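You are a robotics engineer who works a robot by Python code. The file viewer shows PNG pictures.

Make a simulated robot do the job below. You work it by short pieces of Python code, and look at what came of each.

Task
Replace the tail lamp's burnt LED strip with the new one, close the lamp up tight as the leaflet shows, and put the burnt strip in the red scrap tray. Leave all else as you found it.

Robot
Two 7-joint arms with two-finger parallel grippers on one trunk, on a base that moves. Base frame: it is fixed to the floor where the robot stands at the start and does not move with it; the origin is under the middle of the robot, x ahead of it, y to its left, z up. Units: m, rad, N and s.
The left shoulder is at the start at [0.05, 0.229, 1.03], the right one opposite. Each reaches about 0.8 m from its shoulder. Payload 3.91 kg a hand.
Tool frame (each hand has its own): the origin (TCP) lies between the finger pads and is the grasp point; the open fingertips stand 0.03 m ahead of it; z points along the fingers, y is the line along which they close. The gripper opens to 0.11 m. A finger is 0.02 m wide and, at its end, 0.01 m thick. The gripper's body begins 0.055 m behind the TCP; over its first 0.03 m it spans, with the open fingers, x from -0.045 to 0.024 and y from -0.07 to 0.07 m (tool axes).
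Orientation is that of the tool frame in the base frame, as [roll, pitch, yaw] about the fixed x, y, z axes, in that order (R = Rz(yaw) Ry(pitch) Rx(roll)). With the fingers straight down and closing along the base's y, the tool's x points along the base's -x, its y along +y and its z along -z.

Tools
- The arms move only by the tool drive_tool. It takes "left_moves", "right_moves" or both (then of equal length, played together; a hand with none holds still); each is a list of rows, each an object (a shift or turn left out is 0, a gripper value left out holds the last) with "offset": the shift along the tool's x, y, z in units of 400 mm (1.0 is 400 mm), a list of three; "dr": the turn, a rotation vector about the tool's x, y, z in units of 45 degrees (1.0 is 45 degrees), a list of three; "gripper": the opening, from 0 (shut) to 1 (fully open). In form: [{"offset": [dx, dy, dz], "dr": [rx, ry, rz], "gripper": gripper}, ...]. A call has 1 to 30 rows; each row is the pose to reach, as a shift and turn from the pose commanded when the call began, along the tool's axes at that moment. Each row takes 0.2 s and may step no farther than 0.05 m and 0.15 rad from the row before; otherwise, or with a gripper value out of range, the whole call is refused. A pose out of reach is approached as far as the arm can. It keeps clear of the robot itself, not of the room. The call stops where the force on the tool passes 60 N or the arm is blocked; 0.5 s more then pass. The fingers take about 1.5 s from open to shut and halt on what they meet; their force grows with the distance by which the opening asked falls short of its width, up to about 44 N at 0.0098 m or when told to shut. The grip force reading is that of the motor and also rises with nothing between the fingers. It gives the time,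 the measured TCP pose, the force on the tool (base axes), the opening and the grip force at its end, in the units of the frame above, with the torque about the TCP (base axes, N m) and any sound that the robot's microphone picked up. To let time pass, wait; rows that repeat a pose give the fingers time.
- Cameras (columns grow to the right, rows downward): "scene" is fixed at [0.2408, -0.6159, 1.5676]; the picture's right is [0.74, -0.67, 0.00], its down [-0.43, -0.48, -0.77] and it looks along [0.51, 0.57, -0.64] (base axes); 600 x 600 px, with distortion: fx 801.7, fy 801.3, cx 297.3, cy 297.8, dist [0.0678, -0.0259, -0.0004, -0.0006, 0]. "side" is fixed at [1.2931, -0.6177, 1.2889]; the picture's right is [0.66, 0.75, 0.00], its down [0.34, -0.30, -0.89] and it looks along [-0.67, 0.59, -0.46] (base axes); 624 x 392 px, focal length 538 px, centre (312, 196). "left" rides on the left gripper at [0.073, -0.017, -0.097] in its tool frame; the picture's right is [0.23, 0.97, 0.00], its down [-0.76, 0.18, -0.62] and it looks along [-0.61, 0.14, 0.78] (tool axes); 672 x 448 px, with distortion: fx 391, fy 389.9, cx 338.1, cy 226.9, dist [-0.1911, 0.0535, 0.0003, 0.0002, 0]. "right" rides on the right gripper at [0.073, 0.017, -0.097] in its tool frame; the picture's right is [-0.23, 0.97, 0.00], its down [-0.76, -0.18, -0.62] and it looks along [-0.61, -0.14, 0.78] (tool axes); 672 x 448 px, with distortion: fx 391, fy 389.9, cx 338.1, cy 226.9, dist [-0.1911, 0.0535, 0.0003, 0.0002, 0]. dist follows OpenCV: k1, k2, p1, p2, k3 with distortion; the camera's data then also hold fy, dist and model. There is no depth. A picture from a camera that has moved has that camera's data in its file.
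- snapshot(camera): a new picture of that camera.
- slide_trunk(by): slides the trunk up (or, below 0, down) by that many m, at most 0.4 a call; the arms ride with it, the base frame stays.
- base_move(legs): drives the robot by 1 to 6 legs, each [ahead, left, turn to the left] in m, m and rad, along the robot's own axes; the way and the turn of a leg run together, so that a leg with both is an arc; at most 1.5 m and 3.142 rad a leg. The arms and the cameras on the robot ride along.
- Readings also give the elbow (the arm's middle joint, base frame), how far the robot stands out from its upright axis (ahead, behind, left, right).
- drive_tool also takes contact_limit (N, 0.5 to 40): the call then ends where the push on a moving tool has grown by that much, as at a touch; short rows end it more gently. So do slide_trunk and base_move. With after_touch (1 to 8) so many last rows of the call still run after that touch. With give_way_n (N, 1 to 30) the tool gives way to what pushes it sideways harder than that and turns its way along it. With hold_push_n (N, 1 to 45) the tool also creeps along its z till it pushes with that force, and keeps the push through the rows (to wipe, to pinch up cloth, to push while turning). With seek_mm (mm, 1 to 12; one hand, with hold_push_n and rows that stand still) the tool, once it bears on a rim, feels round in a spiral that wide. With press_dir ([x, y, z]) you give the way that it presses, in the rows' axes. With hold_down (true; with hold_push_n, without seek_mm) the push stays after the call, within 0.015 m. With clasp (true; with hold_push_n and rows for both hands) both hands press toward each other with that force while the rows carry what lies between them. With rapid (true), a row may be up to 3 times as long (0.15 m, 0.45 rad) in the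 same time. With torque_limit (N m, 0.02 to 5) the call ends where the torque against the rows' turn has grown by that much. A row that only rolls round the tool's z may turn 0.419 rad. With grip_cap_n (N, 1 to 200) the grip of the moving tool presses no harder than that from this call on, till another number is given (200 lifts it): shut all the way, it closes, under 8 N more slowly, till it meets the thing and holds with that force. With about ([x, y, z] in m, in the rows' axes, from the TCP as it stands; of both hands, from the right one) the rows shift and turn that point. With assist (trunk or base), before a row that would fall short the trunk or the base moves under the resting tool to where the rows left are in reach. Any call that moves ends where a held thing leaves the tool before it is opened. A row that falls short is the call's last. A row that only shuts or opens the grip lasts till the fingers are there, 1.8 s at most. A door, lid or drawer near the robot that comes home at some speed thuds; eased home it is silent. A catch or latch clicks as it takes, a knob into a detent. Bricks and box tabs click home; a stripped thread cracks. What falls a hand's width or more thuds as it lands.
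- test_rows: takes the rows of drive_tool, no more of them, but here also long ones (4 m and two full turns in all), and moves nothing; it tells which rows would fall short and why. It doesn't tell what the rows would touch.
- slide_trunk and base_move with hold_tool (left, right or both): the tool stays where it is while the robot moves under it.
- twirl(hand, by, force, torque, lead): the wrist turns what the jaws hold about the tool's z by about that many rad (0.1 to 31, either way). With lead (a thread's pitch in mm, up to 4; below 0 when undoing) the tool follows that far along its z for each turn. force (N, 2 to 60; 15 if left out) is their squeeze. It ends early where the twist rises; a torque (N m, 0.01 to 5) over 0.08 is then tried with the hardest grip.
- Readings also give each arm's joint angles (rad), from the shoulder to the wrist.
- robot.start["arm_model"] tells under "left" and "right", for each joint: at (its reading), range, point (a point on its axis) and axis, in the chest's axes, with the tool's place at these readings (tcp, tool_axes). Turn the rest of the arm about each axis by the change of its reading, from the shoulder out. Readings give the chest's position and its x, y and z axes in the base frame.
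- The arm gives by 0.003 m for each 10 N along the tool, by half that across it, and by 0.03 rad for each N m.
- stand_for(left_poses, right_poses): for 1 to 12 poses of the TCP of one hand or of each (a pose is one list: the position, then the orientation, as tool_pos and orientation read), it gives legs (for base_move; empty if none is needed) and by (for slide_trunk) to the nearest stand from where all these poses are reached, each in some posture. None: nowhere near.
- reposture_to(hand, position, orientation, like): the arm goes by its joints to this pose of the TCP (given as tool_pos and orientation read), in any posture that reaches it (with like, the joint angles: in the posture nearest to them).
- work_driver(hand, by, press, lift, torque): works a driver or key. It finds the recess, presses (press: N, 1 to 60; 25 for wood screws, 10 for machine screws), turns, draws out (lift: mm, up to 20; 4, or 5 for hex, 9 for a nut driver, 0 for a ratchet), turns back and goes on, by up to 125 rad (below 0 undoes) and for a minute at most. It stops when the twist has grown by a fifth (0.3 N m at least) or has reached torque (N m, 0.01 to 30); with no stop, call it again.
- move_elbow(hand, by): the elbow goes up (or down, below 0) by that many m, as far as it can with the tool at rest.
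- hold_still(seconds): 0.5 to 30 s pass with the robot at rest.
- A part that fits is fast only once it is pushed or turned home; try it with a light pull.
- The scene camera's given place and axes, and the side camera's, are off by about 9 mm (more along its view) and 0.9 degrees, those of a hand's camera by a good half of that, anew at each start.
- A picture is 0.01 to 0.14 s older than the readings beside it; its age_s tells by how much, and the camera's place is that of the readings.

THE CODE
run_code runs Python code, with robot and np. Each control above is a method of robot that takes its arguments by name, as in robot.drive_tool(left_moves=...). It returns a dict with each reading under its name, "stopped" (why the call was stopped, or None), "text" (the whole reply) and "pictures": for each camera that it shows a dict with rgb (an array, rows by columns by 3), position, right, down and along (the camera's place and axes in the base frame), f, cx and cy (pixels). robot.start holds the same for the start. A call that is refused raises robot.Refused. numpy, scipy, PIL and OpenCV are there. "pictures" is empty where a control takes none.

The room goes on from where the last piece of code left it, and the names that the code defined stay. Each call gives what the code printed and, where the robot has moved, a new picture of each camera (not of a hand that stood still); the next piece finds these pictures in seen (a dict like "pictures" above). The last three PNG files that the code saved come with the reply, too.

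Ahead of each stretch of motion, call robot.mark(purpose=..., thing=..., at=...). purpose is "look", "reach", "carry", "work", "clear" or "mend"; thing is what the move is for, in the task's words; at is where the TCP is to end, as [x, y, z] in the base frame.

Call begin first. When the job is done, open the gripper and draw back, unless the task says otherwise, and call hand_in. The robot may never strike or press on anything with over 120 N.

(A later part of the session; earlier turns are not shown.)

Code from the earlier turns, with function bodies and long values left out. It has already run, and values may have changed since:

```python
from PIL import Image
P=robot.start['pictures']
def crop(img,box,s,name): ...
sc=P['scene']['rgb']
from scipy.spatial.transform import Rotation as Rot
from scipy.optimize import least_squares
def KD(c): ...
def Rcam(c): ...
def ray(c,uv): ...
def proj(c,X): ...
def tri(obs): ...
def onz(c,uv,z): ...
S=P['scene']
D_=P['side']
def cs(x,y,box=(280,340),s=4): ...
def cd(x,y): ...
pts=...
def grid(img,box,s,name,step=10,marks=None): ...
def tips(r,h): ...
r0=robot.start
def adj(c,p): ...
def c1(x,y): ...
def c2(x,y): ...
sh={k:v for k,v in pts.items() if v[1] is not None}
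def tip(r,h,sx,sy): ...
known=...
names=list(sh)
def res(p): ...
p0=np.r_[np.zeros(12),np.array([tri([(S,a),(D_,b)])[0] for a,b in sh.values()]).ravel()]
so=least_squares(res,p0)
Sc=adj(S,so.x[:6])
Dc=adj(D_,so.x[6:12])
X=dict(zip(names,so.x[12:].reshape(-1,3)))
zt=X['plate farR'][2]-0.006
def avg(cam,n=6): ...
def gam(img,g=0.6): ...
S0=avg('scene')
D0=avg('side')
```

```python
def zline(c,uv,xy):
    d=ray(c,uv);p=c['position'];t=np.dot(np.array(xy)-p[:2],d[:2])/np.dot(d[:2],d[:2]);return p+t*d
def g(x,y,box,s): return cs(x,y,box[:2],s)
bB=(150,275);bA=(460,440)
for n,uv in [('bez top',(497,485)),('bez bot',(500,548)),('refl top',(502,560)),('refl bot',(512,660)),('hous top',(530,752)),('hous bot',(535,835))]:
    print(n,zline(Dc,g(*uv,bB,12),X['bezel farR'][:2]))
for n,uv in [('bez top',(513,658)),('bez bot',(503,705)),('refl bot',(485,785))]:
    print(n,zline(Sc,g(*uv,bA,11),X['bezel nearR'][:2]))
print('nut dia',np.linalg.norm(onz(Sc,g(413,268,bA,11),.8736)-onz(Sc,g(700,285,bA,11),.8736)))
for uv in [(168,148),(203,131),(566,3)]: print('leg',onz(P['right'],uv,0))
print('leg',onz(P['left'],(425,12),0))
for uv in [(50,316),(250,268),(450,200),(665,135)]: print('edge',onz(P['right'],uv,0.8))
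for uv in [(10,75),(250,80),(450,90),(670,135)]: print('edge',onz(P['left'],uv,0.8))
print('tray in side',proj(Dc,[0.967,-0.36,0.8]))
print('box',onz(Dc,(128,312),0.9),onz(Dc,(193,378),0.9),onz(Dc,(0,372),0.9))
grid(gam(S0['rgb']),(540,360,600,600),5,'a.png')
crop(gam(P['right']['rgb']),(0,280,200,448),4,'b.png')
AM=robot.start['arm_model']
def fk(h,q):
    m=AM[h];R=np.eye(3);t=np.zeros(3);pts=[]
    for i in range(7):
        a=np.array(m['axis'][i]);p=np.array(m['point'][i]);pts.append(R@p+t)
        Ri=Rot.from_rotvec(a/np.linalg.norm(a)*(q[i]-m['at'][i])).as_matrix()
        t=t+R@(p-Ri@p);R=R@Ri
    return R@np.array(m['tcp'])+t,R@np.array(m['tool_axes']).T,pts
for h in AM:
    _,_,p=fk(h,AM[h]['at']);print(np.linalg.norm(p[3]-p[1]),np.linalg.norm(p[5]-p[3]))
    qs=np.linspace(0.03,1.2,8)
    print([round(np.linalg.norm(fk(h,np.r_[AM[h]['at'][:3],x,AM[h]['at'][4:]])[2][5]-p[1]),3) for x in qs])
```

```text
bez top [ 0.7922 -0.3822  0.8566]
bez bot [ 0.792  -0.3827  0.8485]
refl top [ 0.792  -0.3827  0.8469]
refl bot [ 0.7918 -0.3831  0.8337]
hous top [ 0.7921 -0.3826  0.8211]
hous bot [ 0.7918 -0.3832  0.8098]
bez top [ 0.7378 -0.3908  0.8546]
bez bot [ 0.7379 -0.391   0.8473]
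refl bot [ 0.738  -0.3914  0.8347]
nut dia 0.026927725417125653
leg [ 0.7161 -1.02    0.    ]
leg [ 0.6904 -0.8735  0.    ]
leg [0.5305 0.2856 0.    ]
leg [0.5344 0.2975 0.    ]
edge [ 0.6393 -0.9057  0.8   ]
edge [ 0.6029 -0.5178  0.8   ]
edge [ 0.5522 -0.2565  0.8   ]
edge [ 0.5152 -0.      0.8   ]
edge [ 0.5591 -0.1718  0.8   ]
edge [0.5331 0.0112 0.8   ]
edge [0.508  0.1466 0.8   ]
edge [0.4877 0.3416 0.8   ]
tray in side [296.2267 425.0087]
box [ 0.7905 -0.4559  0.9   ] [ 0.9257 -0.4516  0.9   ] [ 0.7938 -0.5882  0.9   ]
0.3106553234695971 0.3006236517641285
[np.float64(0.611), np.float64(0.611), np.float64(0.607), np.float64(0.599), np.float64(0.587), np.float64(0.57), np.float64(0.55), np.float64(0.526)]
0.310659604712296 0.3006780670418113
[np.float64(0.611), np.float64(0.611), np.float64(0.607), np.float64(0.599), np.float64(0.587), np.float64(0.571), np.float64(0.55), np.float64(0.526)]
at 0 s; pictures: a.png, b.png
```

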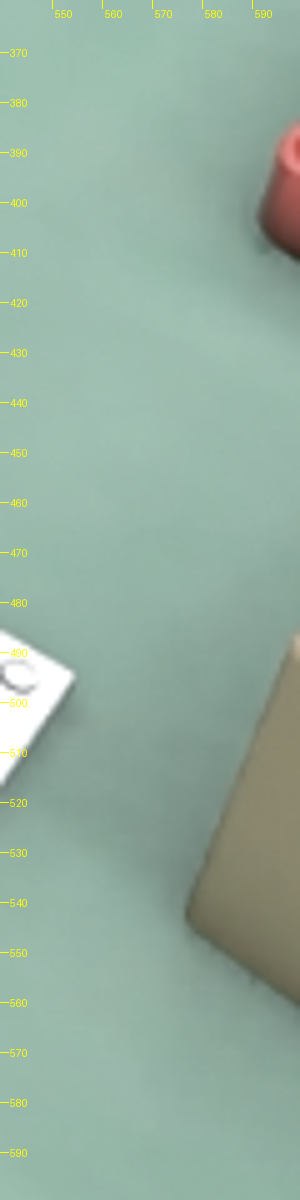

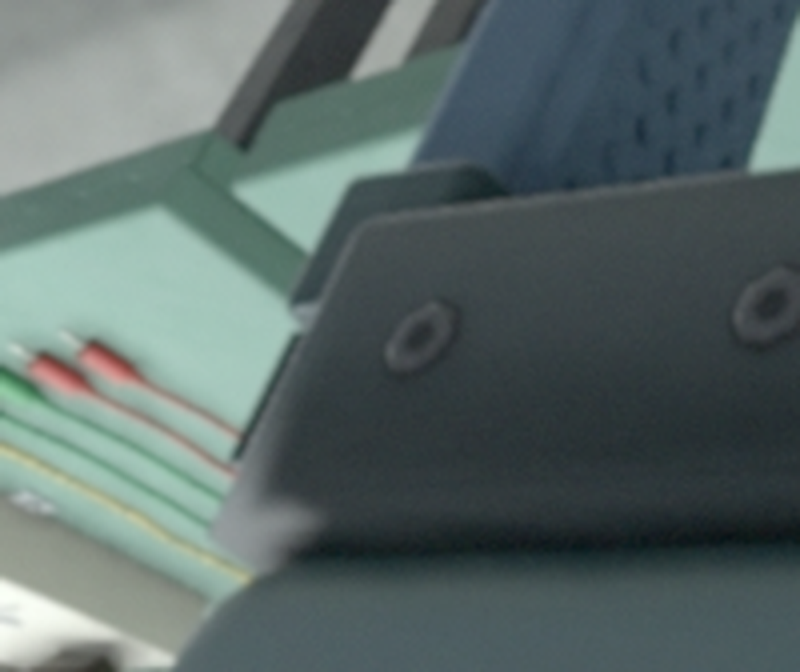

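```python
TH=np.arctan2(X['nutR'][0]-X['nutL'][0],X['nutL'][1]-X['nutR'][1]);print(TH)
U=np.array([np.cos(TH),np.sin(TH),0]);V=np.array([-np.sin(TH),np.cos(TH),0]);Z=np.array([0,0,1.])
def Rdown(phi): return Rot.from_euler('xyz',[np.pi,0,np.pi+phi]).as_matrix()
def pose(p,R): return list(map(float,p))+list(map(float,Rot.from_matrix(R).as_euler('xyz')))
C=(X['nutL']+X['nutR'])/2;NS=(X['holeL']+X['holeR'])/2
Rm=Rdown(TH-np.pi/2)
Lp=[pose(X['nutL']+.02*Z,Rm),pose([C[0],C[1],.86],Rm),pose([C[0],C[1],.95],Rm),pose([NS[0],NS[1],.835],Rm)]
Rp=[pose(X['nutR']+.02*Z,Rm),pose([C[0],C[1],.86],Rm)]
for extra in ([],[pose([1.0,-0.48,.85],Rm)],[pose([1.05,-0.48,.85],Rm)],[pose([1.1,-0.4,.85],Rm)],[pose([NS[0],NS[1]-.05,.835],Rm)],[pose([NS[0],NS[1]-.05,.835],Rm),pose([1.02,-0.48,.85],Rm)]):
    try:
        r=robot.stand_for(left_poses=Lp,right_poses=Rp+extra);print({k:v for k,v in r.items() if k in('legs','by','text')})
    except Exception as e: print(e)
grid(gam(D0['rgb']),(60,0,320,290),4,'a.png',step=20,marks=proj(Dc,[[x,0,z] for x in(0,.1,.2,.3) for z in(.4,.5,.6,.7,.8,.9,1.0)]))
```

```text
0.15055930668187692
{'text': 'legs: [[0.375, -0.15, 0.0]]\nby: 0.0', 'legs': [[0.375, -0.15, 0.0]], 'by': 0.0}
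{'text': 'legs: [[0.45, -0.375, 0.0], [0.0, 0.0, 0.262]]\nby: 0.0', 'legs': [[0.45, -0.375, 0.0], [0.0, 0.0, 0.262]], 'by': 0.0}
{'text': 'legs: [[0.45, -0.375, 0.0], [0.0, 0.0, 0.262]]\nby: 0.0', 'legs': [[0.45, -0.375, 0.0], [0.0, 0.0, 0.262]], 'by': 0.0}
{'text': 'legs: [[0.45, -0.375, 0.0], [0.0, 0.0, 0.262]]\nby: 0.0', 'legs': [[0.45, -0.375, 0.0], [0.0, 0.0, 0.262]], 'by': 0.0}
{'text': 'legs: [[0.375, -0.15, 0.0], [0.0, 0.0, 0.262]]\nby: 0.1', 'legs': [[0.375, -0.15, 0.0], [0.0, 0.0, 0.262]], 'by': 0.1}
{'text': 'legs: [[0.375, -0.15, 0.0], [0.0, 0.0, 0.262]]\nby: 0.1', 'legs': [[0.375, -0.15, 0.0], [0.0, 0.0, 0.262]], 'by': 0.1}
at 0 s; pictures: scene, side, a.png
```

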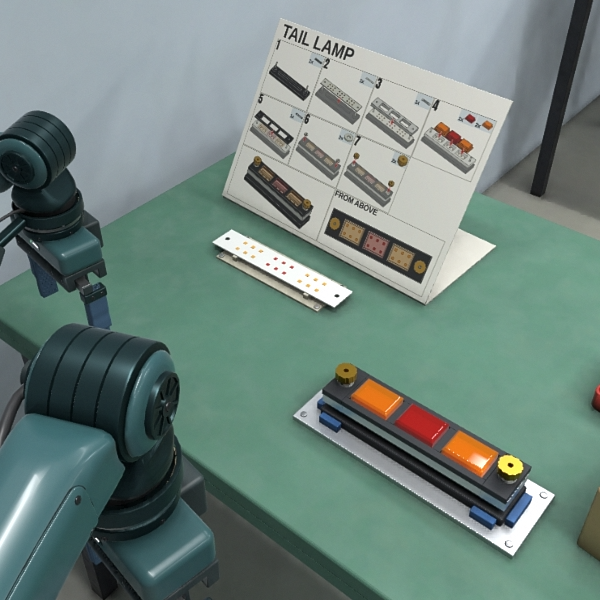

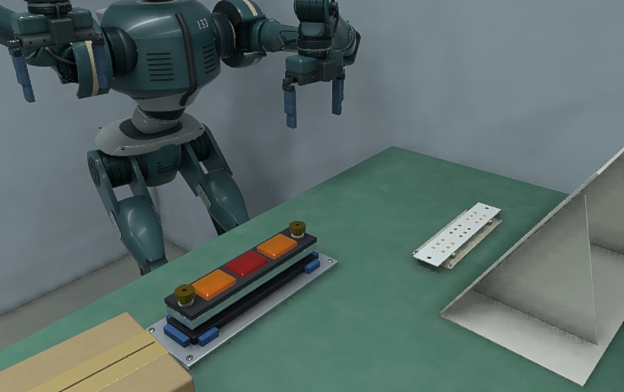

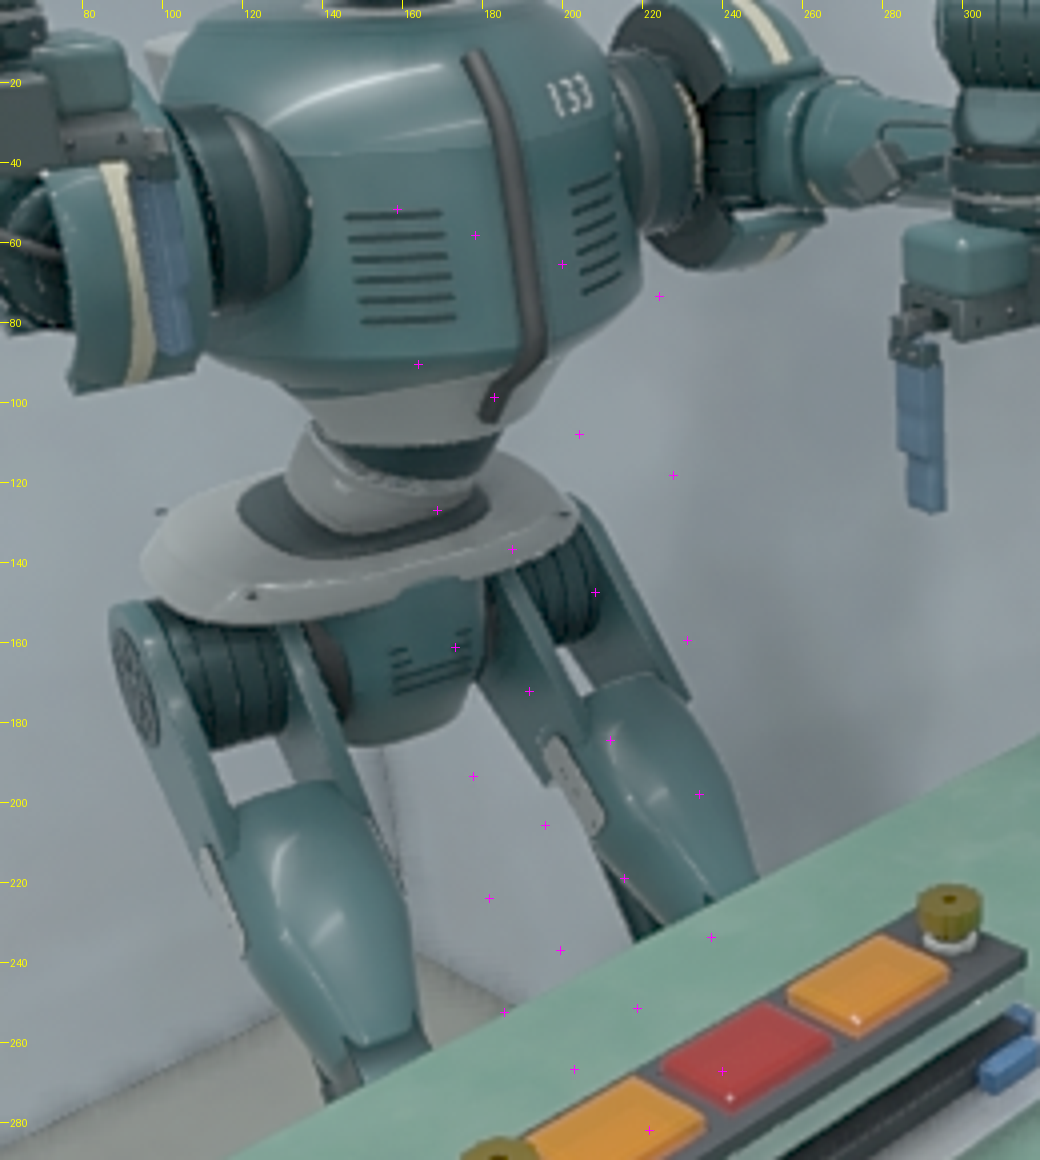

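```python
def W(u,v,z): return u*U+v*V+z*Z
def uv_(p): return np.array([np.dot(p,U),np.dot(p,V),p[2]])
for k in('nutL','nutR','holeL','holeR'):print(k,uv_(X[k]))
def ik(h,p,R,base,q0,wel=0.0):
    bp,hd=base;Rb=Rot.from_euler('z',hd).as_matrix();pl=Rb.T@(p-bp);Rl=Rb.T@R
    rg=np.array(AM[h]['range']);mid=rg.mean(1);half=(rg[:,1]-rg[:,0])/2
    def f(q):
        t,Rt,pts=fk(h,q)
        return np.r_[(t-pl)*300,Rot.from_matrix(Rt.T@Rl).as_rotvec()*60,((q-mid)/half)**3*0.5]
    s=least_squares(f,np.clip(q0,rg[:,0]+.01,rg[:,1]-.01),bounds=(rg[:,0],rg[:,1]),max_nfev=60)
    t,Rt,pts=fk(h,s.x)
    return s.x,np.linalg.norm(t-pl),np.min(np.minimum(s.x-rg[:,0],rg[:,1]-s.x)),pts[3]
for bu,bv,hd in[(0.35,-0.23,TH),(0.35,-0.25,TH+0.12)]:
    base=(W(bu,bv,1.129),hd);print('base',bu,bv,hd)
    for h,L in[('left',[('nut',W(.698,-.267,.895)),('stack',W(.698,-.375,.862)),('stackup',W(.698,-.375,.93)),('park',W(.66,0.12,.93))]),('right',[('nut',W(.698,-.483,.895)),('strip',W(.698,-.375,.857)),('tray',W(.97,-.62,.85)),('tray2',W(1.0,-.52,.85)),('new',W(.858,-.025,.836)),('new2',W(.858,-.06,.836))])]:
        q=np.array(AM[h]['at'])
        for n,p in L:
            q,e,m,el=ik(h,p,Rm,base,q);print(h,n,np.round(q,2),round(e,4),round(m,2),np.round(el,2))
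```

```text
nutL [ 0.6982 -0.2675  0.8734]
nutR [ 0.6982 -0.4833  0.8736]
holeL [0.8586 0.0816 0.8125]
holeR [ 0.8582 -0.1339  0.8125]
base 0.35 -0.23 0.15055930668187692
left nut [ 1.61  0.16 -1.75  1.84  1.57 -1.39  0.11] 0.0 0.56 [0.36 0.26 0.01]
left stack [ 1.45 -0.18 -1.7   1.44  1.46 -1.45  0.07] 0.0 0.22 [ 0.35  0.15 -0.04]
left stackup [ 1.65 -0.18 -1.68  1.48  1.66 -1.46  0.08] 0.0 0.22 [0.35 0.15 0.02]
left park [ 0.98  1.55 -1.01  2.3   1.54 -1.56 -0.83] 0.0 0.22 [ 0.08  0.54 -0.  ]
right nut [-0.83  2.26  0.52  2.24 -1.45  0.97 -0.49] 0.0 0.27 [ 0.21 -0.46  0.12]
right strip [-1.15  2.57  0.79  2.18 -1.56  0.93 -0.11] 0.0017 0.0 [ 0.3  -0.39  0.1 ]
right tray [-1.15  2.57  0.36  1.15 -0.71  0.81 -1.51] 0.0431 0.0 [ 0.3  -0.39  0.09]
right tray2 [-1.15  2.57  0.56  1.29 -0.94  0.76 -1.22] 0.0694 0.0 [ 0.3  -0.39  0.09]
right new [-1.15  2.57  0.99  2.03 -1.47  0.5  -0.2 ] 0.2655 0.0 [ 0.3  -0.38  0.1 ]
right new2 [-1.15  2.57  0.97  2.01 -1.46  0.53 -0.23] 0.2394 0.0 [ 0.3  -0.38  0.1 ]
base 0.35 -0.25 0.2705593066818769
left nut [ 1.61  0.09 -1.74  1.79  1.57 -1.4   0.  ] 0.0 0.49 [0.36 0.24 0.01]
left stack [ 1.43 -0.25 -1.69  1.41  1.45 -1.47 -0.01] 0.0 0.15 [ 0.34  0.13 -0.04]
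left stackup [ 1.64 -0.25 -1.67  1.44  1.66 -1.47 -0.01] 0.0 0.15 [0.34 0.13 0.02]
left park [ 1.45  1.38 -1.47  2.18  1.54 -1.57 -0.9 ] 0.0 0.34 [ 0.13  0.53 -0.01]
right nut [-0.72  2.16  0.39  2.34 -1.52  0.98 -0.38] 0.0 0.17 [ 0.18 -0.48  0.12]
right strip [-1.12  2.5   0.74  2.25 -1.62  0.93  0.03] 0.0 0.03 [ 0.29 -0.4   0.1 ]
right tray [-1.15  2.57  0.19  1.1  -0.52  0.85 -1.58] 0.0184 0.0 [ 0.3  -0.39  0.09]
right tray2 [-1.15  2.57  0.45  1.23 -0.82  0.81 -1.25] 0.041 0.0 [ 0.3  -0.39  0.09]
right new [-1.15  2.57  0.97  1.97 -1.45  0.53 -0.15] 0.2407 0.0 [ 0.3  -0.38  0.1 ]
right new2 [-1.15  2.57  0.95  1.96 -1.44  0.55 -0.17] 0.2146 0.0 [ 0.3  -0.38  0.1 ]
at 0 s; pictures: none, as the robot has not moved
```

```python
for bu,bv,hd in[(0.36,-0.23,TH),(0.36,-0.25,TH+0.1),(0.36,-0.2,TH)]:
    base=(W(bu,bv,1.129),hd);print('base',bu,bv,hd)
    for h,L in[('left',[('nut',W(.698,-.267,.895)),('stack',W(.698,-.375,.862)),('stackup',W(.698,-.375,.93)),('park',W(.68,0.12,.93))]),('right',[('above',W(.698,-.483,.98)),('nut',W(.698,-.483,.895)),('strip',W(.698,-.375,.857)),('tray',W(.97,-.62,.85)),('tray2',W(1.0,-.52,.85)),('new',W(.858,-.025,.836)),('new2',W(.858,-.06,.836))])]:
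        q=np.array(AM[h]['at']) if h=='left' else np.array([1.3,.8,-1.4,1.9,-1.5,1.4,-1.])
        for n,p in L:
            q,e,m,el=ik(h,p,Rm,base,q);print(h,n,np.round(q,2),round(e,4),round(m,2),np.round(el,2))
```

```text
base 0.36 -0.23 0.15055930668187692
left nut [ 1.62  0.16 -1.76  1.87  1.56 -1.39  0.14] 0.0 0.56 [0.36 0.26 0.01]
left stack [ 1.45 -0.18 -1.7   1.48  1.46 -1.45  0.1 ] 0.0 0.22 [ 0.35  0.15 -0.04]
left stackup [ 1.66 -0.18 -1.68  1.51  1.66 -1.46  0.11] 0.0 0.22 [0.35 0.15 0.02]
left park [ 1.15  1.52 -1.18  2.26  1.54 -1.57 -0.83] 0.0 0.25 [ 0.09  0.54 -0.01]
right above [ 1.82  1.19 -1.69  2.28 -1.43  1.6  -0.48] 0.0 0.24 [ 0.18 -0.51  0.03]
right nut [ 1.47  1.19 -1.63  2.28 -1.7   1.48 -0.48] 0.0 0.24 [ 0.18 -0.51 -0.01]
right strip [ 1.48  0.79 -1.78  2.21 -1.78  1.39 -0.13] 0.0 0.31 [ 0.28 -0.43 -0.03]
right tray [ 1.42  0.6  -1.6   0.67 -1.56  1.4  -1.51] 0.0 0.6 [ 0.31 -0.39 -0.04]
right tray2 [ 1.43  0.36 -1.6   0.52 -1.57  1.42 -1.41] 0.0 0.49 [ 0.34 -0.32 -0.04]
right new [ 1.34 -0.4  -1.57  0.68 -1.79  1.35 -0.48] 0.0245 0.0 [ 0.32 -0.09 -0.06]
right new2 [ 1.34 -0.4  -1.57  0.62 -1.77  1.41 -0.53] 0.0087 0.0 [ 0.32 -0.09 -0.06]
base 0.36 -0.25 0.2505593066818769
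left nut [ 1.61  0.11 -1.75  1.84  1.57 -1.39  0.05] 0.0 0.51 [0.36 0.24 0.01]
left stack [ 1.44 -0.23 -1.7   1.46  1.45 -1.46  0.04] 0.0 0.17 [ 0.34  0.14 -0.04]
left stackup [ 1.65 -0.23 -1.67  1.5   1.66 -1.46  0.04] 0.0 0.17 [0.35 0.14 0.02]
left park [ 1.44  1.39 -1.46  2.16  1.54 -1.57 -0.9 ] 0.0 0.36 [ 0.13  0.53 -0.01]
right above [ 1.79  1.28 -1.64  2.36 -1.43  1.63 -0.39] 0.0 0.15 [ 0.15 -0.52  0.02]
right nut [ 1.4   1.28 -1.56  2.36 -1.72  1.49 -0.39] 0.0 0.15 [ 0.16 -0.52 -0.02]
right strip [ 1.46  0.85 -1.77  2.27 -1.81  1.41 -0.02] 0.0 0.25 [ 0.27 -0.45 -0.03]
right tray [ 1.42  0.81 -1.61  0.92 -1.57  1.39 -1.36] 0.0 0.62 [ 0.27 -0.44 -0.04]
right tray2 [ 1.44  0.58 -1.63  0.81 -1.56  1.4  -1.24] 0.0 0.61 [ 0.32 -0.38 -0.04]
right new [ 1.35 -0.4  -1.57  0.58 -1.76  1.37 -0.48] 0.0167 0.0 [ 0.32 -0.09 -0.06]
right new2 [ 1.35 -0.4  -1.58  0.52 -1.74  1.43 -0.54] 0.0011 0.0 [ 0.32 -0.09 -0.06]
base 0.36 -0.2 0.15055930668187692
left nut [ 1.61  0.06 -1.74  1.78  1.57 -1.4   0.14] 0.0 0.46 [0.36 0.23 0.01]
left stack [ 1.42 -0.28 -1.68  1.35  1.44 -1.47  0.07] 0.0 0.12 [ 0.34  0.12 -0.05]
left stackup [ 1.63 -0.28 -1.66  1.38  1.65 -1.48  0.08] 0.0 0.12 [0.34 0.12 0.02]
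left park [ 1.36  1.44 -1.38  2.3   1.54 -1.57 -0.71] 0.0 0.21 [ 0.11  0.53 -0.01]
right above [ 1.78  1.28 -1.64  2.26 -1.45  1.63 -0.59] 0.0 0.25 [ 0.15 -0.52  0.02]
right nut [ 1.41  1.28 -1.56  2.26 -1.7   1.49 -0.59] 0.0 0.25 [ 0.16 -0.52 -0.02]
right strip [ 1.45  0.9  -1.74  2.23 -1.8   1.41 -0.21] 0.0 0.28 [ 0.26 -0.46 -0.03]
right tray [ 1.41  0.59 -1.58  0.54 -1.56  1.41 -1.62] 0.0 0.51 [ 0.32 -0.39 -0.04]
right tray2 [ 1.42  0.37 -1.58  0.45 -1.57  1.42 -1.49] 0.0 0.42 [ 0.34 -0.32 -0.04]
right new [ 1.34 -0.4  -1.57  0.63 -1.77  1.4  -0.53] 0.0109 0.0 [ 0.32 -0.09 -0.06]
right new2 [ 1.38 -0.35 -1.65  0.67 -1.67  1.42 -0.54] 0.0 0.05 [ 0.33 -0.1  -0.06]
at 0 s; pictures: none, as the robot has not moved
```

```python
last=robot.start
def show(r,hs=('left','right')):
    global last
    last=r
    print('t',r['t'],'stopped',r['stopped'])
    for h in hs:
        p=np.array(r[h+'_tool_pos']);R=Rot.from_euler('xyz',r[h+'_orientation']).as_matrix()
        F=np.array(r[h+'_ft_force'])
        print(h,'uvz',uv_(p),'rot',np.round(Rot.from_matrix(R@Rm.T).as_rotvec()@np.array([U,V,Z]).T,4),'w',r[h+'_width'],'g',r[h+'_grasp_force'],'F',np.round(uv_(F),1),'T',np.round(uv_(np.array(r[h+'_wrist_torque'])),2),'q',r[h+'_joint angles'])
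    ex=[l for l in r['text'].split('\n') if not l.startswith(('left_','right_','t:','trunk travel','stands out','chest axes'))]
    print(' | '.join(ex))
robot.mark(purpose='reach',thing='tail lamp',at=[0.88,0.0,1.05])
r=robot.slide_trunk(by=0.09);show(r)
r=robot.base_move(legs=[[0.377,-0.19,0.18]]);show(r)
```

```text
t 1.7 stopped None
left uvz [ 0.5181 -0.0073  1.0534] rot [ 0.0004 -0.0005  1.4196] w 0.1098 g 0.0 F [ 0.6 -0.7 -0.6] T [ 0.04 -0.03  0.  ] q [1.548, 0.26, -1.101, 1.319, 1.424, -2.012, 1.021]
right uvz [ 0.2974 -0.3913  1.1563] rot [-0.0004  0.0005  1.4206] w 0.1099 g 0.0 F [0.4 0.4 0. ] T [-0.   -0.01 -0.02] q [-0.138, 2.162, 0.532, 1.862, -0.901, 1.7, -2.601]
robot x, y, heading: [-0.0003, -0.0027, -0.003] | chest position: [-0.0003, -0.0004, 1.1171]
t 4.4 stopped None
left uvz [ 0.8787 -0.1354  1.0564] rot [-0.0003  0.0003  1.5938] w 0.1098 g 0.0 F [-0.3  0.3 -0.3] T [-0.02 -0.03  0.02] q [1.55, 0.26, -1.101, 1.319, 1.424, -2.012, 1.021]
right uvz [ 0.7273 -0.5494  1.1557] rot [-0.0013 -0.0003  1.5938] w 0.1099 g 0.1 F [ 0.6 -0.1  1.2] T [-0.02 -0.04  0.04] q [-0.138, 2.164, 0.534, 1.861, -0.901, 1.702, -2.602]
robot x, y, heading: [0.3953, -0.1612, 0.171] | chest position: [0.3947, -0.159, 1.1176]
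at 4 s; pictures: scene, right, left, side
```

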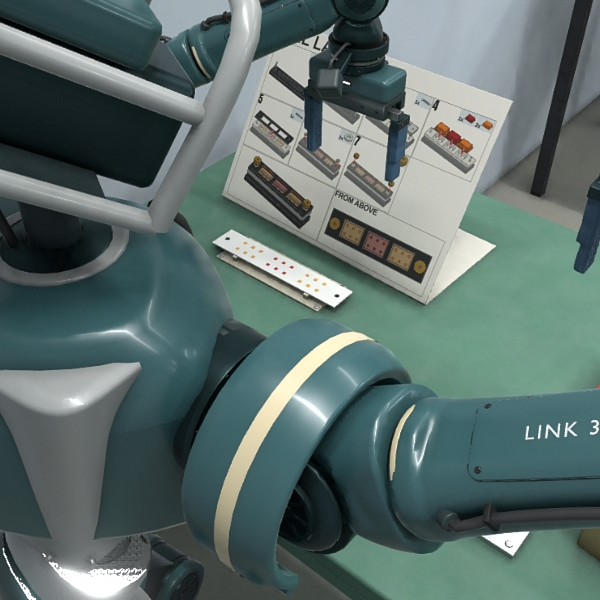

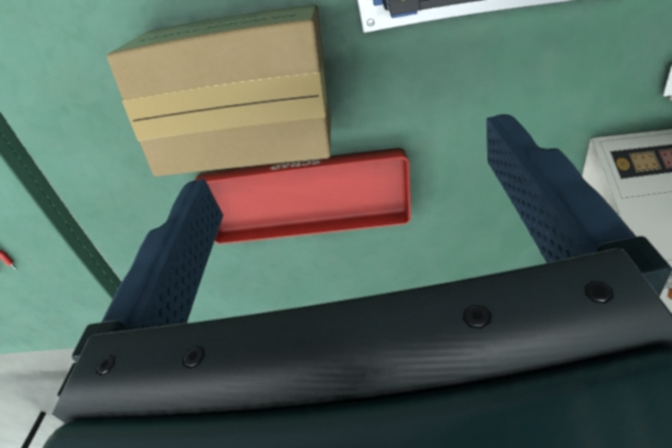

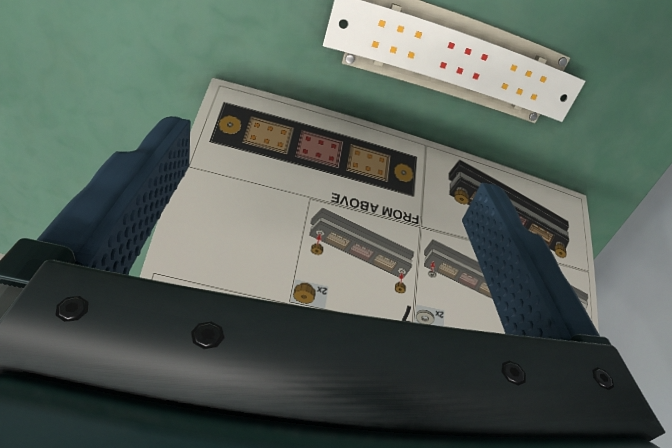

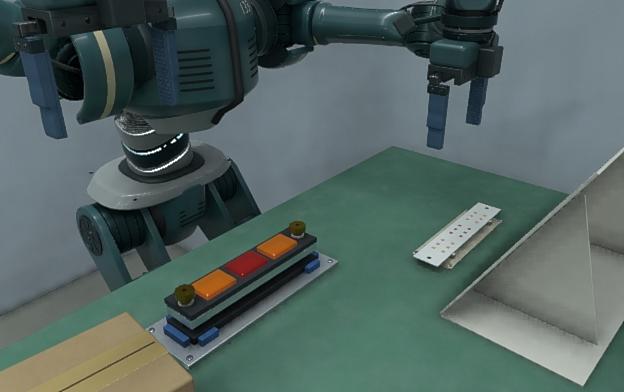

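```python
VW={}
def keep(name,cam,n=3):
    c=avg(cam,n); c['cam']=cam; c['r']={k:v for k,v in last.items() if k!='pictures'}; VW[name]=c; return c
for n,c in [('S1','scene'),('D1','side'),('L1','left'),('R1','right')]: keep(n,c)
for n,c in [('L0','left'),('R0','right')]:
    VW[n]=dict(P[c]);VW[n]['cam']=c;VW[n]['r']=r0
for n,c,k in [('S0',S0,'scene'),('D0',D0,'side')]:
    VW[n]=c;c['cam']=k;c['r']=r0
R1=VW['R1'];L1=VW['L1']
for uv in [(197,176),(406,149),(411,222),(216,244)]: print('tray rim',uv_(onz(R1,uv,0.825)))
for uv in [(109,54),(316,8),(330,157),(154,175)]: print('box',uv_(onz(R1,uv,0.90)))
print(uv_(onz(R1,(371,22),0.808)),uv_(X['screw farR']))
print(uv_(onz(L1,(343,24),0.8125)),uv_(onz(L1,(563,97),0.8125)))
grid(L1['rgb'],(310,0,600,140),4,'a.png',step=20)
Image.fromarray(L1['rgb'][70:340,150:600]).rotate(180).resize((1350,810),Image.LANCZOS).save('b.png')
grid(R1['rgb'],(170,0,450,260),4,'c.png',step=20)
```

```text
tray rim [ 0.868  -0.7681  0.825 ]
tray rim [ 0.8857 -0.4987  0.825 ]
tray rim [ 1.0006 -0.5034  0.825 ]
tray rim [ 0.984  -0.7892  0.825 ]
box [ 0.6856 -0.7592  0.9   ]
box [ 0.6966 -0.5631  0.9   ]
box [ 0.8391 -0.5822  0.9   ]
box [ 0.8182 -0.7752  0.9   ]
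[ 0.7338 -0.5162  0.808 ] [ 0.7373 -0.5152  0.808 ]
[ 0.8604 -0.1352  0.8125] [0.8617 0.0806 0.8125]
at 4 s; pictures: a.png, b.png, c.png
```

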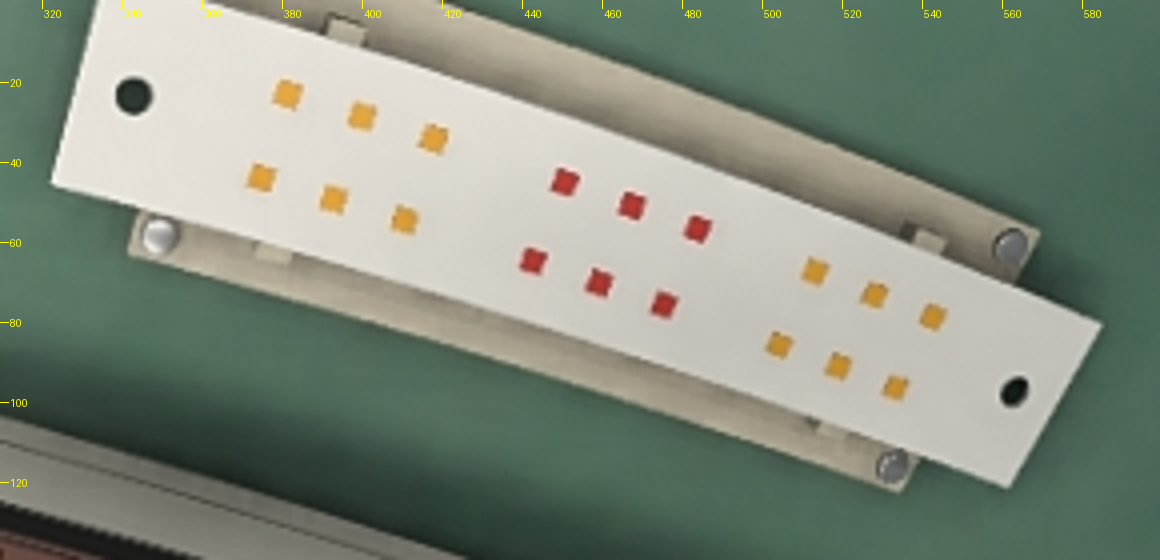

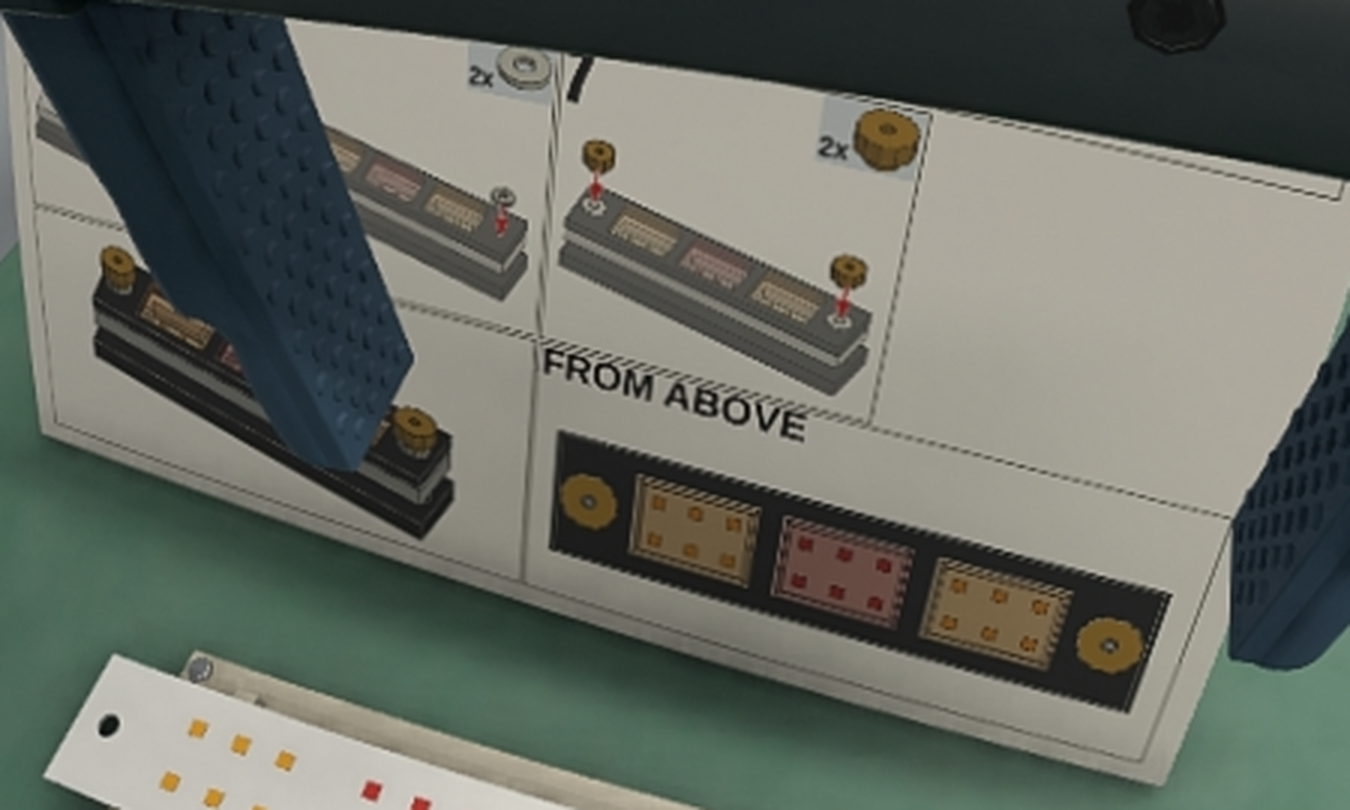

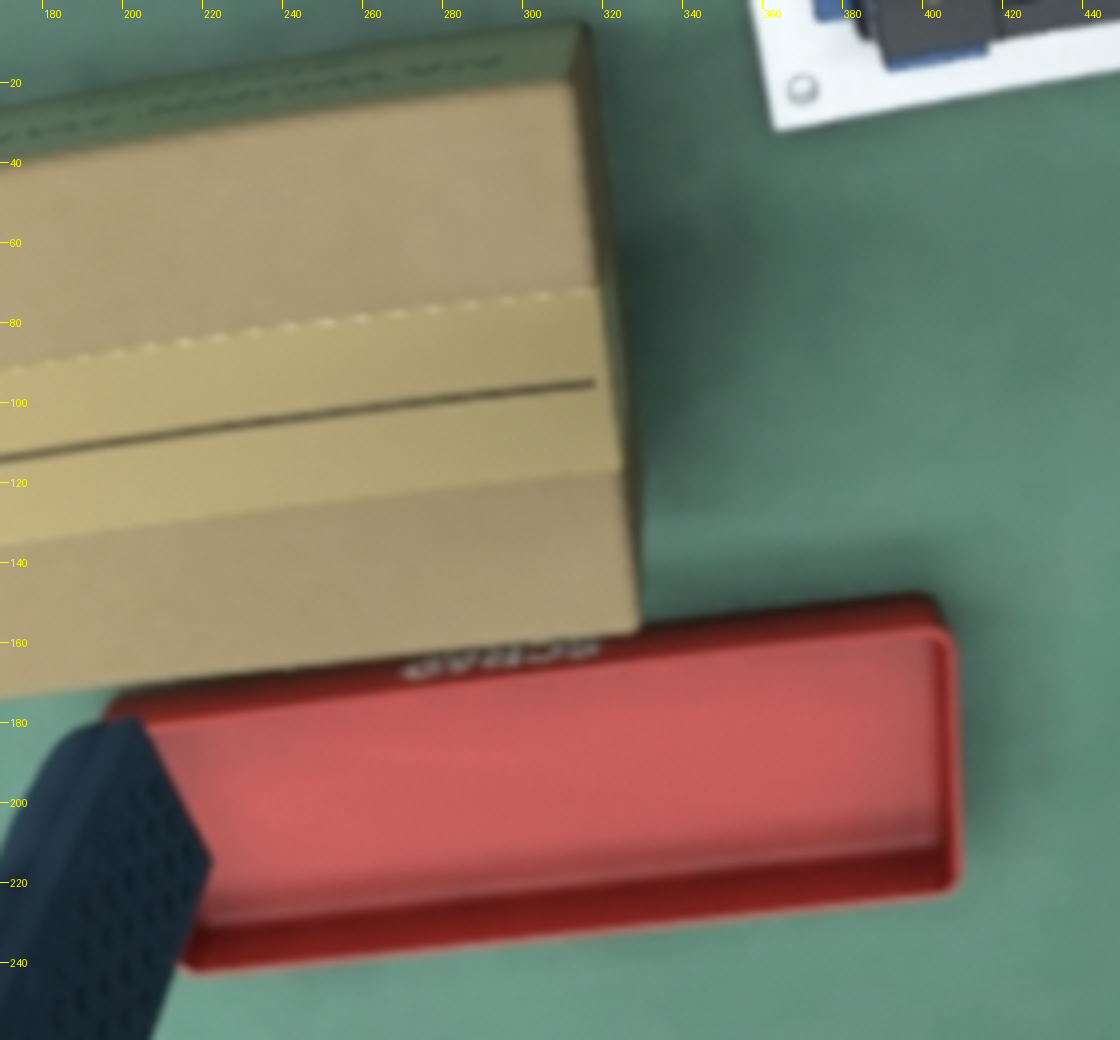

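```python
def tool(r,h): return np.array(r[h+'_tool_pos']),Rot.from_euler('xyz',r[h+'_orientation']).as_matrix()
for n in('L0','L1','R0','R1'):
    c=VW[n];p,R=tool(c['r'],c['cam']);print(n,R.T@(c['position']-p),Rot.from_matrix(R.T@Rcam(c)).as_rotvec())
print(VW['L1']['r']['left_tool_pos'],robot.snapshot(camera='left').keys())
def two(c,b1,b2,s,name,marks):
    grid(gam(c['rgb'],.5),b1,s,'t1.png',marks=marks);grid(gam(c['rgb'],.5),b2,s,'t2.png',marks=marks)
    a=Image.open('t1.png');b=Image.open('t2.png');im=Image.new('RGB',(a.width+b.width,max(a.height,b.height)));im.paste(a,(0,0));im.paste(b,(a.width,0));im.save(name)
import os
two(VW['L1'],(140,105,210,195),(450,170,520,260),9,'a.png',proj(VW['L1'],tips(VW['L1']['r'],'left')))
two(VW['R1'],(165,165,235,255),(470,100,540,190),9,'b.png',proj(VW['R1'],tips(VW['R1']['r'],'right')))
os.remove('t1.png');os.remove('t2.png')
grid(gam(VW['S1']['rgb']),(290,80,430,200),8,'c.png',marks=proj(Sc,tips(VW['L1']['r'],'left')))
```

```text
L0 [ 0.0726 -0.0181 -0.0988] [-0.5657 -0.4521  1.2853]
L1 [ 0.0743 -0.0166 -0.097 ] [-0.5674 -0.4491  1.286 ]
R0 [ 0.0728  0.0167 -0.097 ] [-0.4791 -0.6016  1.7228]
R1 [ 0.0728  0.0165 -0.0983] [-0.4764 -0.6027  1.7217]
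[0.8891, -0.0021, 1.0564] dict_keys(['stopped', 'text', 'taken', 'pictures'])
at 4 s; pictures: a.png, b.png, c.png
```

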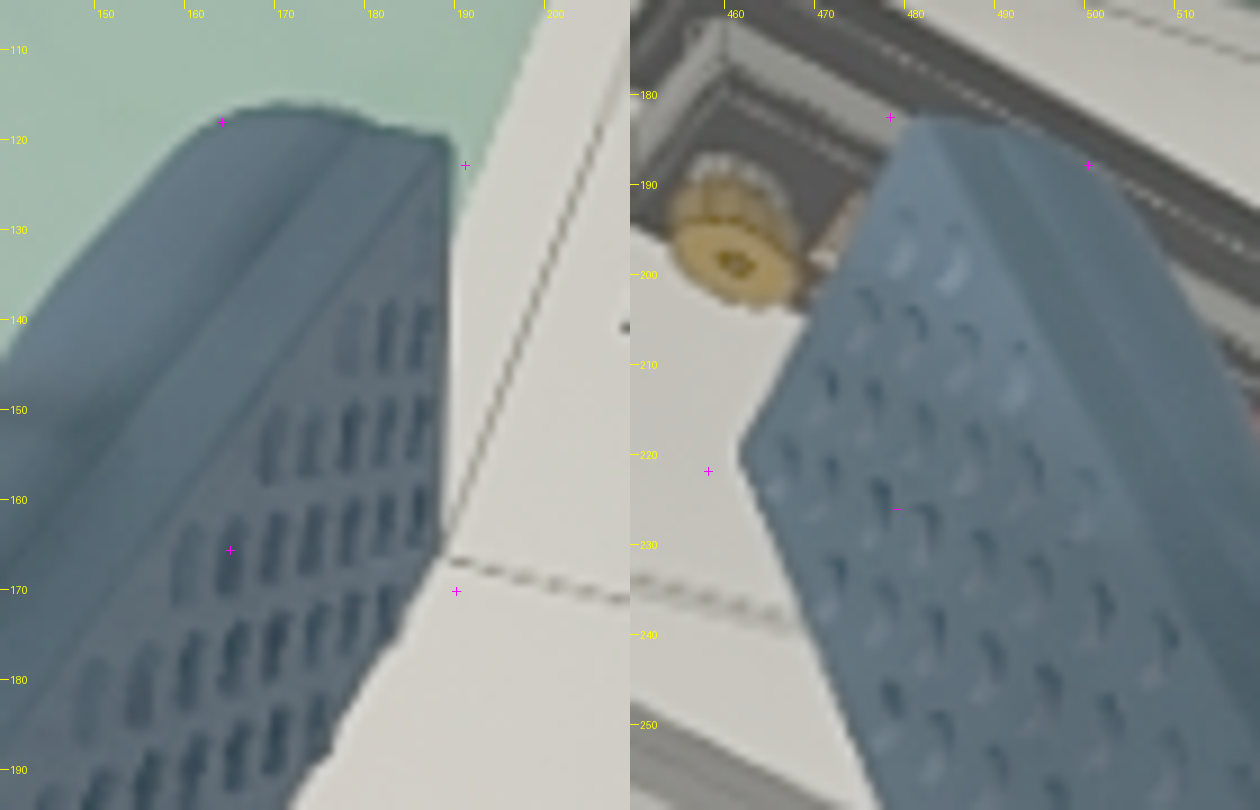

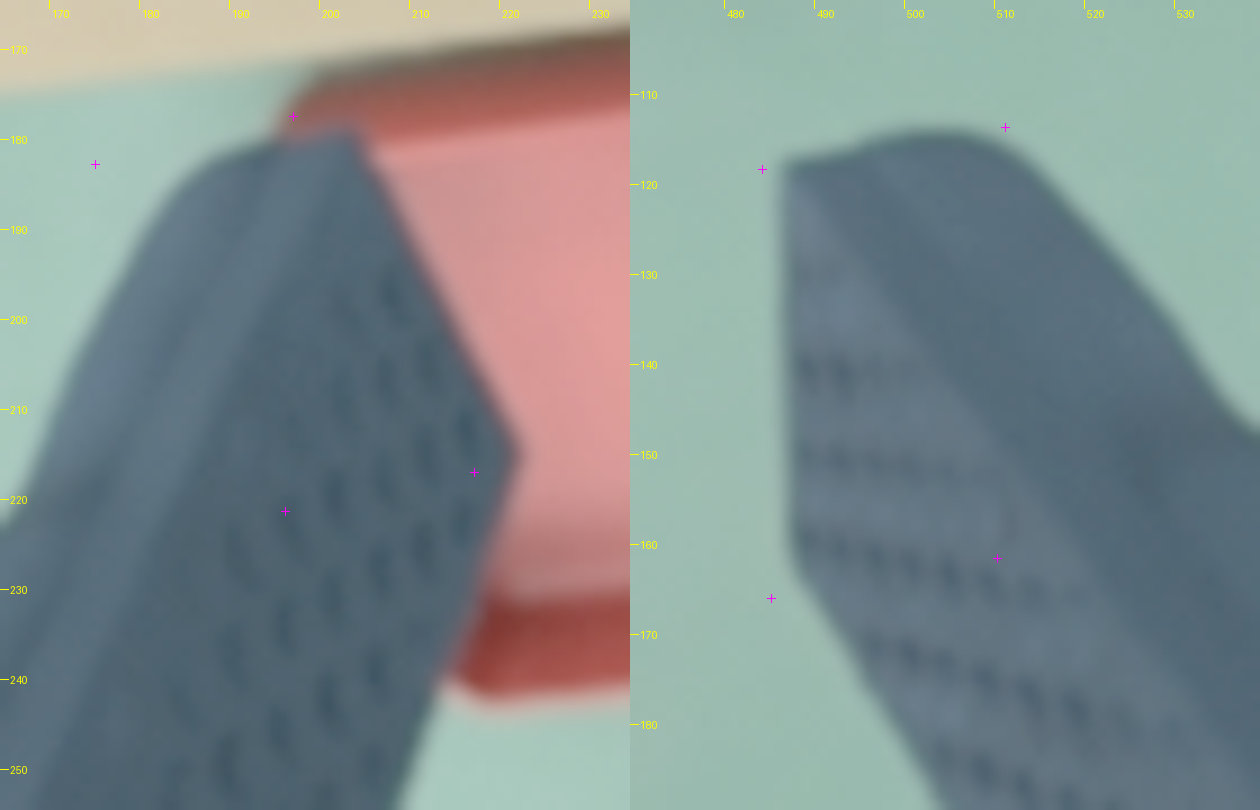

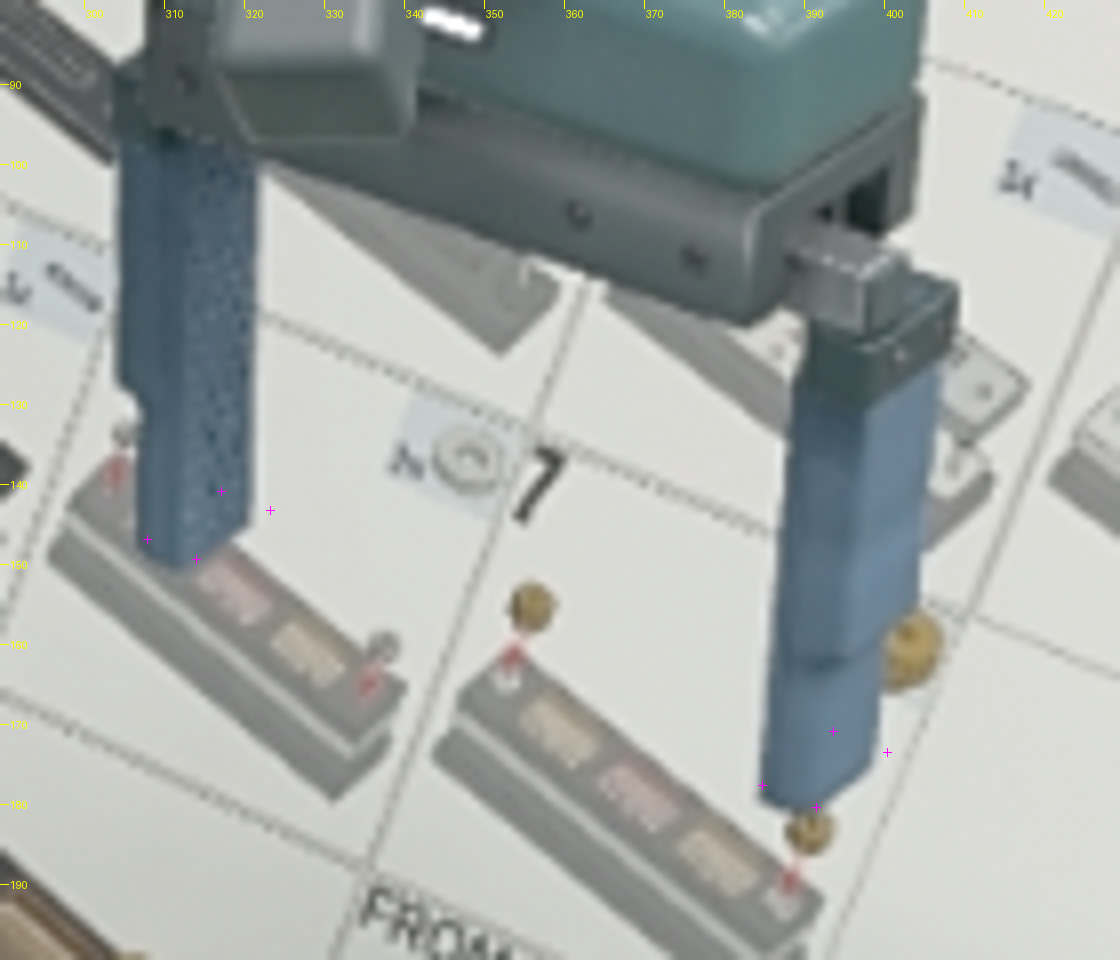

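```python
base=(np.array([0.3947,-0.159,1.1176]),0.174)
Rb=Rot.from_euler('z',base[1]).as_matrix()
pT=W(.698,-.483,1.0)
qn,e,m,el=ik('right',pT,Rm,base,np.array([1.5,1.2,-1.6,2.2,-1.5,1.6,-.5]));print(qn,e,m,el)
q0=np.array(last['right_joint angles'])
for s in np.linspace(0,1,9):
    t,R,pts=fk('right',q0+(qn-q0)*s);print(round(s,2),uv_(Rb@t+base[0]),R[:,2],uv_(Rb@pts[3]+base[0]))
q=qn
for n,p in [('nut',W(.698,-.483,.895)),('strip',W(.698,-.375,.857)),('tray',W(.94,-.64,.835)),('new',W(.859,-.026,.836)),('new2',W(.859,-.06,.836)),('new2up',W(.859,-.06,.9))]:
    q,e,m,el=ik('right',p,Rm,base,q);print(n,q,round(e,4),round(m,2))
```

```text
[ 1.909   1.2706 -1.6603  2.291  -1.341   1.6802 -0.5189] 9.501526507627069e-06 0.2223039306625596 [ 0.155  -0.5193  0.0351]
0.0 [ 0.7279 -0.55    1.1561] [-0.0015 -0.0019 -1.    ] [ 0.4697 -0.6945  1.2952]
0.12 [ 0.7057 -0.5951  1.1375] [ 0.0227  0.039  -0.999 ] [ 0.4299 -0.7164  1.267 ]
0.25 [ 0.689  -0.6174  1.1075] [ 0.0333  0.1053 -0.9939] [ 0.4063 -0.7338  1.229 ]
0.38 [ 0.682  -0.6169  1.0735] [ 0.0313  0.1764 -0.9838] [ 0.4009 -0.7459  1.1884]
0.5 [ 0.6838 -0.5974  1.0432] [ 0.0167  0.2303 -0.973 ] [ 0.4128 -0.7527  1.1527]
0.62 [ 0.69   -0.566   1.0214] [-0.0057  0.2479 -0.9688] [ 0.4383 -0.7542  1.1281]
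0.75 [ 0.6957 -0.5309  1.0083] [-0.0248  0.2166 -0.9759] [ 0.4715 -0.7508  1.1192]
0.88 [ 0.6983 -0.5009  1.002 ] [-0.0262  0.1324 -0.9908] [ 0.5056 -0.7431  1.1277]
1.0 [ 0.698 -0.483  1.   ] [-0.  0. -1.] [ 0.5335 -0.7319  1.1527]
nut [ 1.4507  1.2884 -1.5687  2.3181 -1.6724  1.5106 -0.5147] 0.0 0.2
strip [ 1.492   0.8795 -1.7573  2.2716 -1.7704  1.4157 -0.1351] 0.0 0.24
tray [ 1.4054  0.8422 -1.5982  0.9423 -1.5714  1.3841 -1.4457] 0.0 0.62
new [ 1.3655 -0.4014 -1.5714  0.6475 -1.7525  1.415  -0.4888] 0.0115 0.0
new2 [ 1.403  -0.3585 -1.6544  0.6713 -1.6501  1.433  -0.5055] 0.0 0.04
new2up [ 1.5544 -0.3318 -1.6687  0.746  -1.5132  1.4966 -0.471 ] 0.0 0.07
at 4 s; pictures: none, as the robot has not moved
```

```python
cmd={}
robot.mark(purpose='reach',thing="tail lamp's right thumb nut",at=list(map(float,W(.698,-.483,.895))))
ps=pose(pT,Rm)
r=robot.reposture_to(hand='right',position=ps[:3],orientation=ps[3:],like=list(map(float,qn)));show(r)
cmd['right']=(pT.copy(),Rm.copy())
```

```text
t 8.7 stopped None
left uvz [ 0.8782 -0.1358  1.0559] rot [-0.0003  0.0003  1.5958] w 0.1098 g 0.0 F [ 0.3  0.5 -0.5] T [-0.02 -0.02  0.  ] q [1.48, 0.264, -1.079, 1.351, 1.368, -2.004, 1.021]
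right uvz [ 0.6978 -0.4822  0.9994] rot [0.001  0.0006 0.0016] w 0.1099 g 0.0 F [-1.  -1.4  1. ] T [-0.02 -0.02  0.03] q [1.279, 1.244, -1.054, 2.309, -1.475, 1.808, -0.496]
robot x, y, heading: [0.3958, -0.1613, 0.171] | chest position: [0.3947, -0.1591, 1.1427]
at 9 s; pictures: scene, right, side
```

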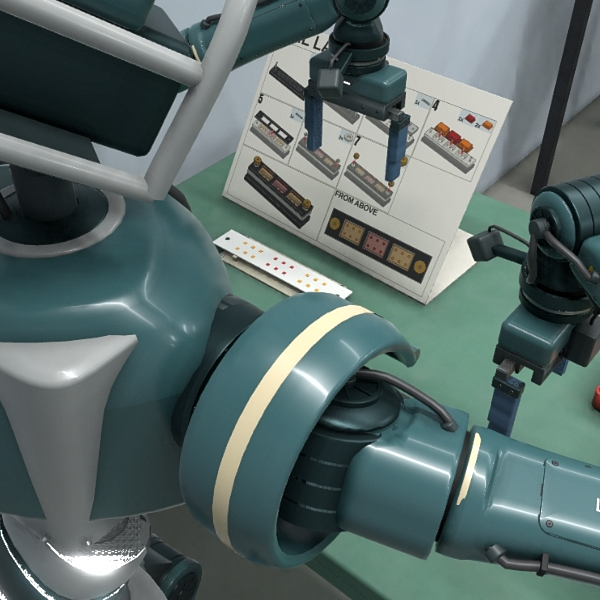

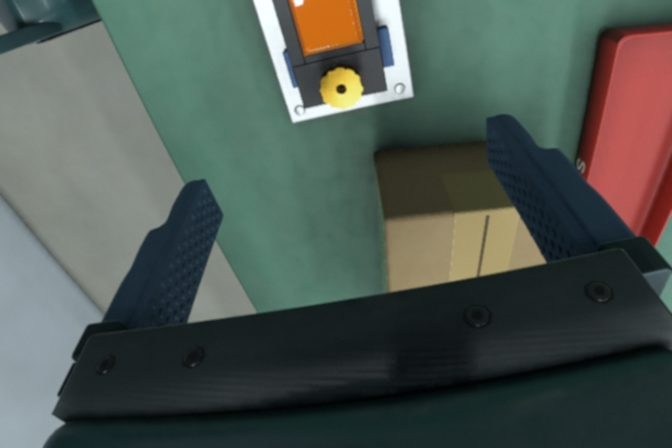

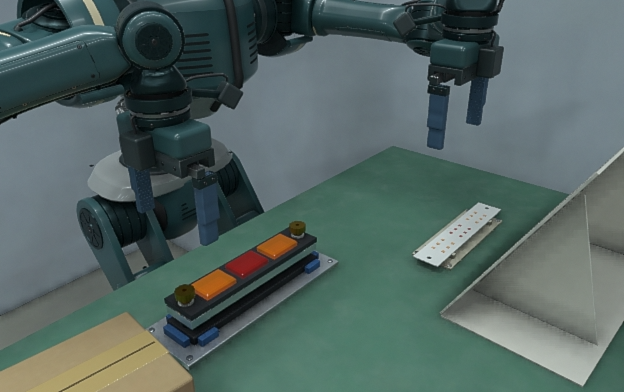

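```python
keep('R2','right');keep('D2','side');keep('S2','scene')
VW['R2']['T']=cmd['right']
grid(gam(VW['R2']['rgb'],.8),(270,10,430,130),8,'a.png')
grid(gam(VW['D2']['rgb']),(125,170,235,260),10,'b.png',marks=proj(Dc,tips(last,'right')))
grid(gam(VW['D1']['rgb']),(410,90,500,160),10,'c.png',marks=proj(Dc,tips(VW['D1']['r'],'left')))
```

```text
at 9 s; pictures: a.png, b.png, c.png
```

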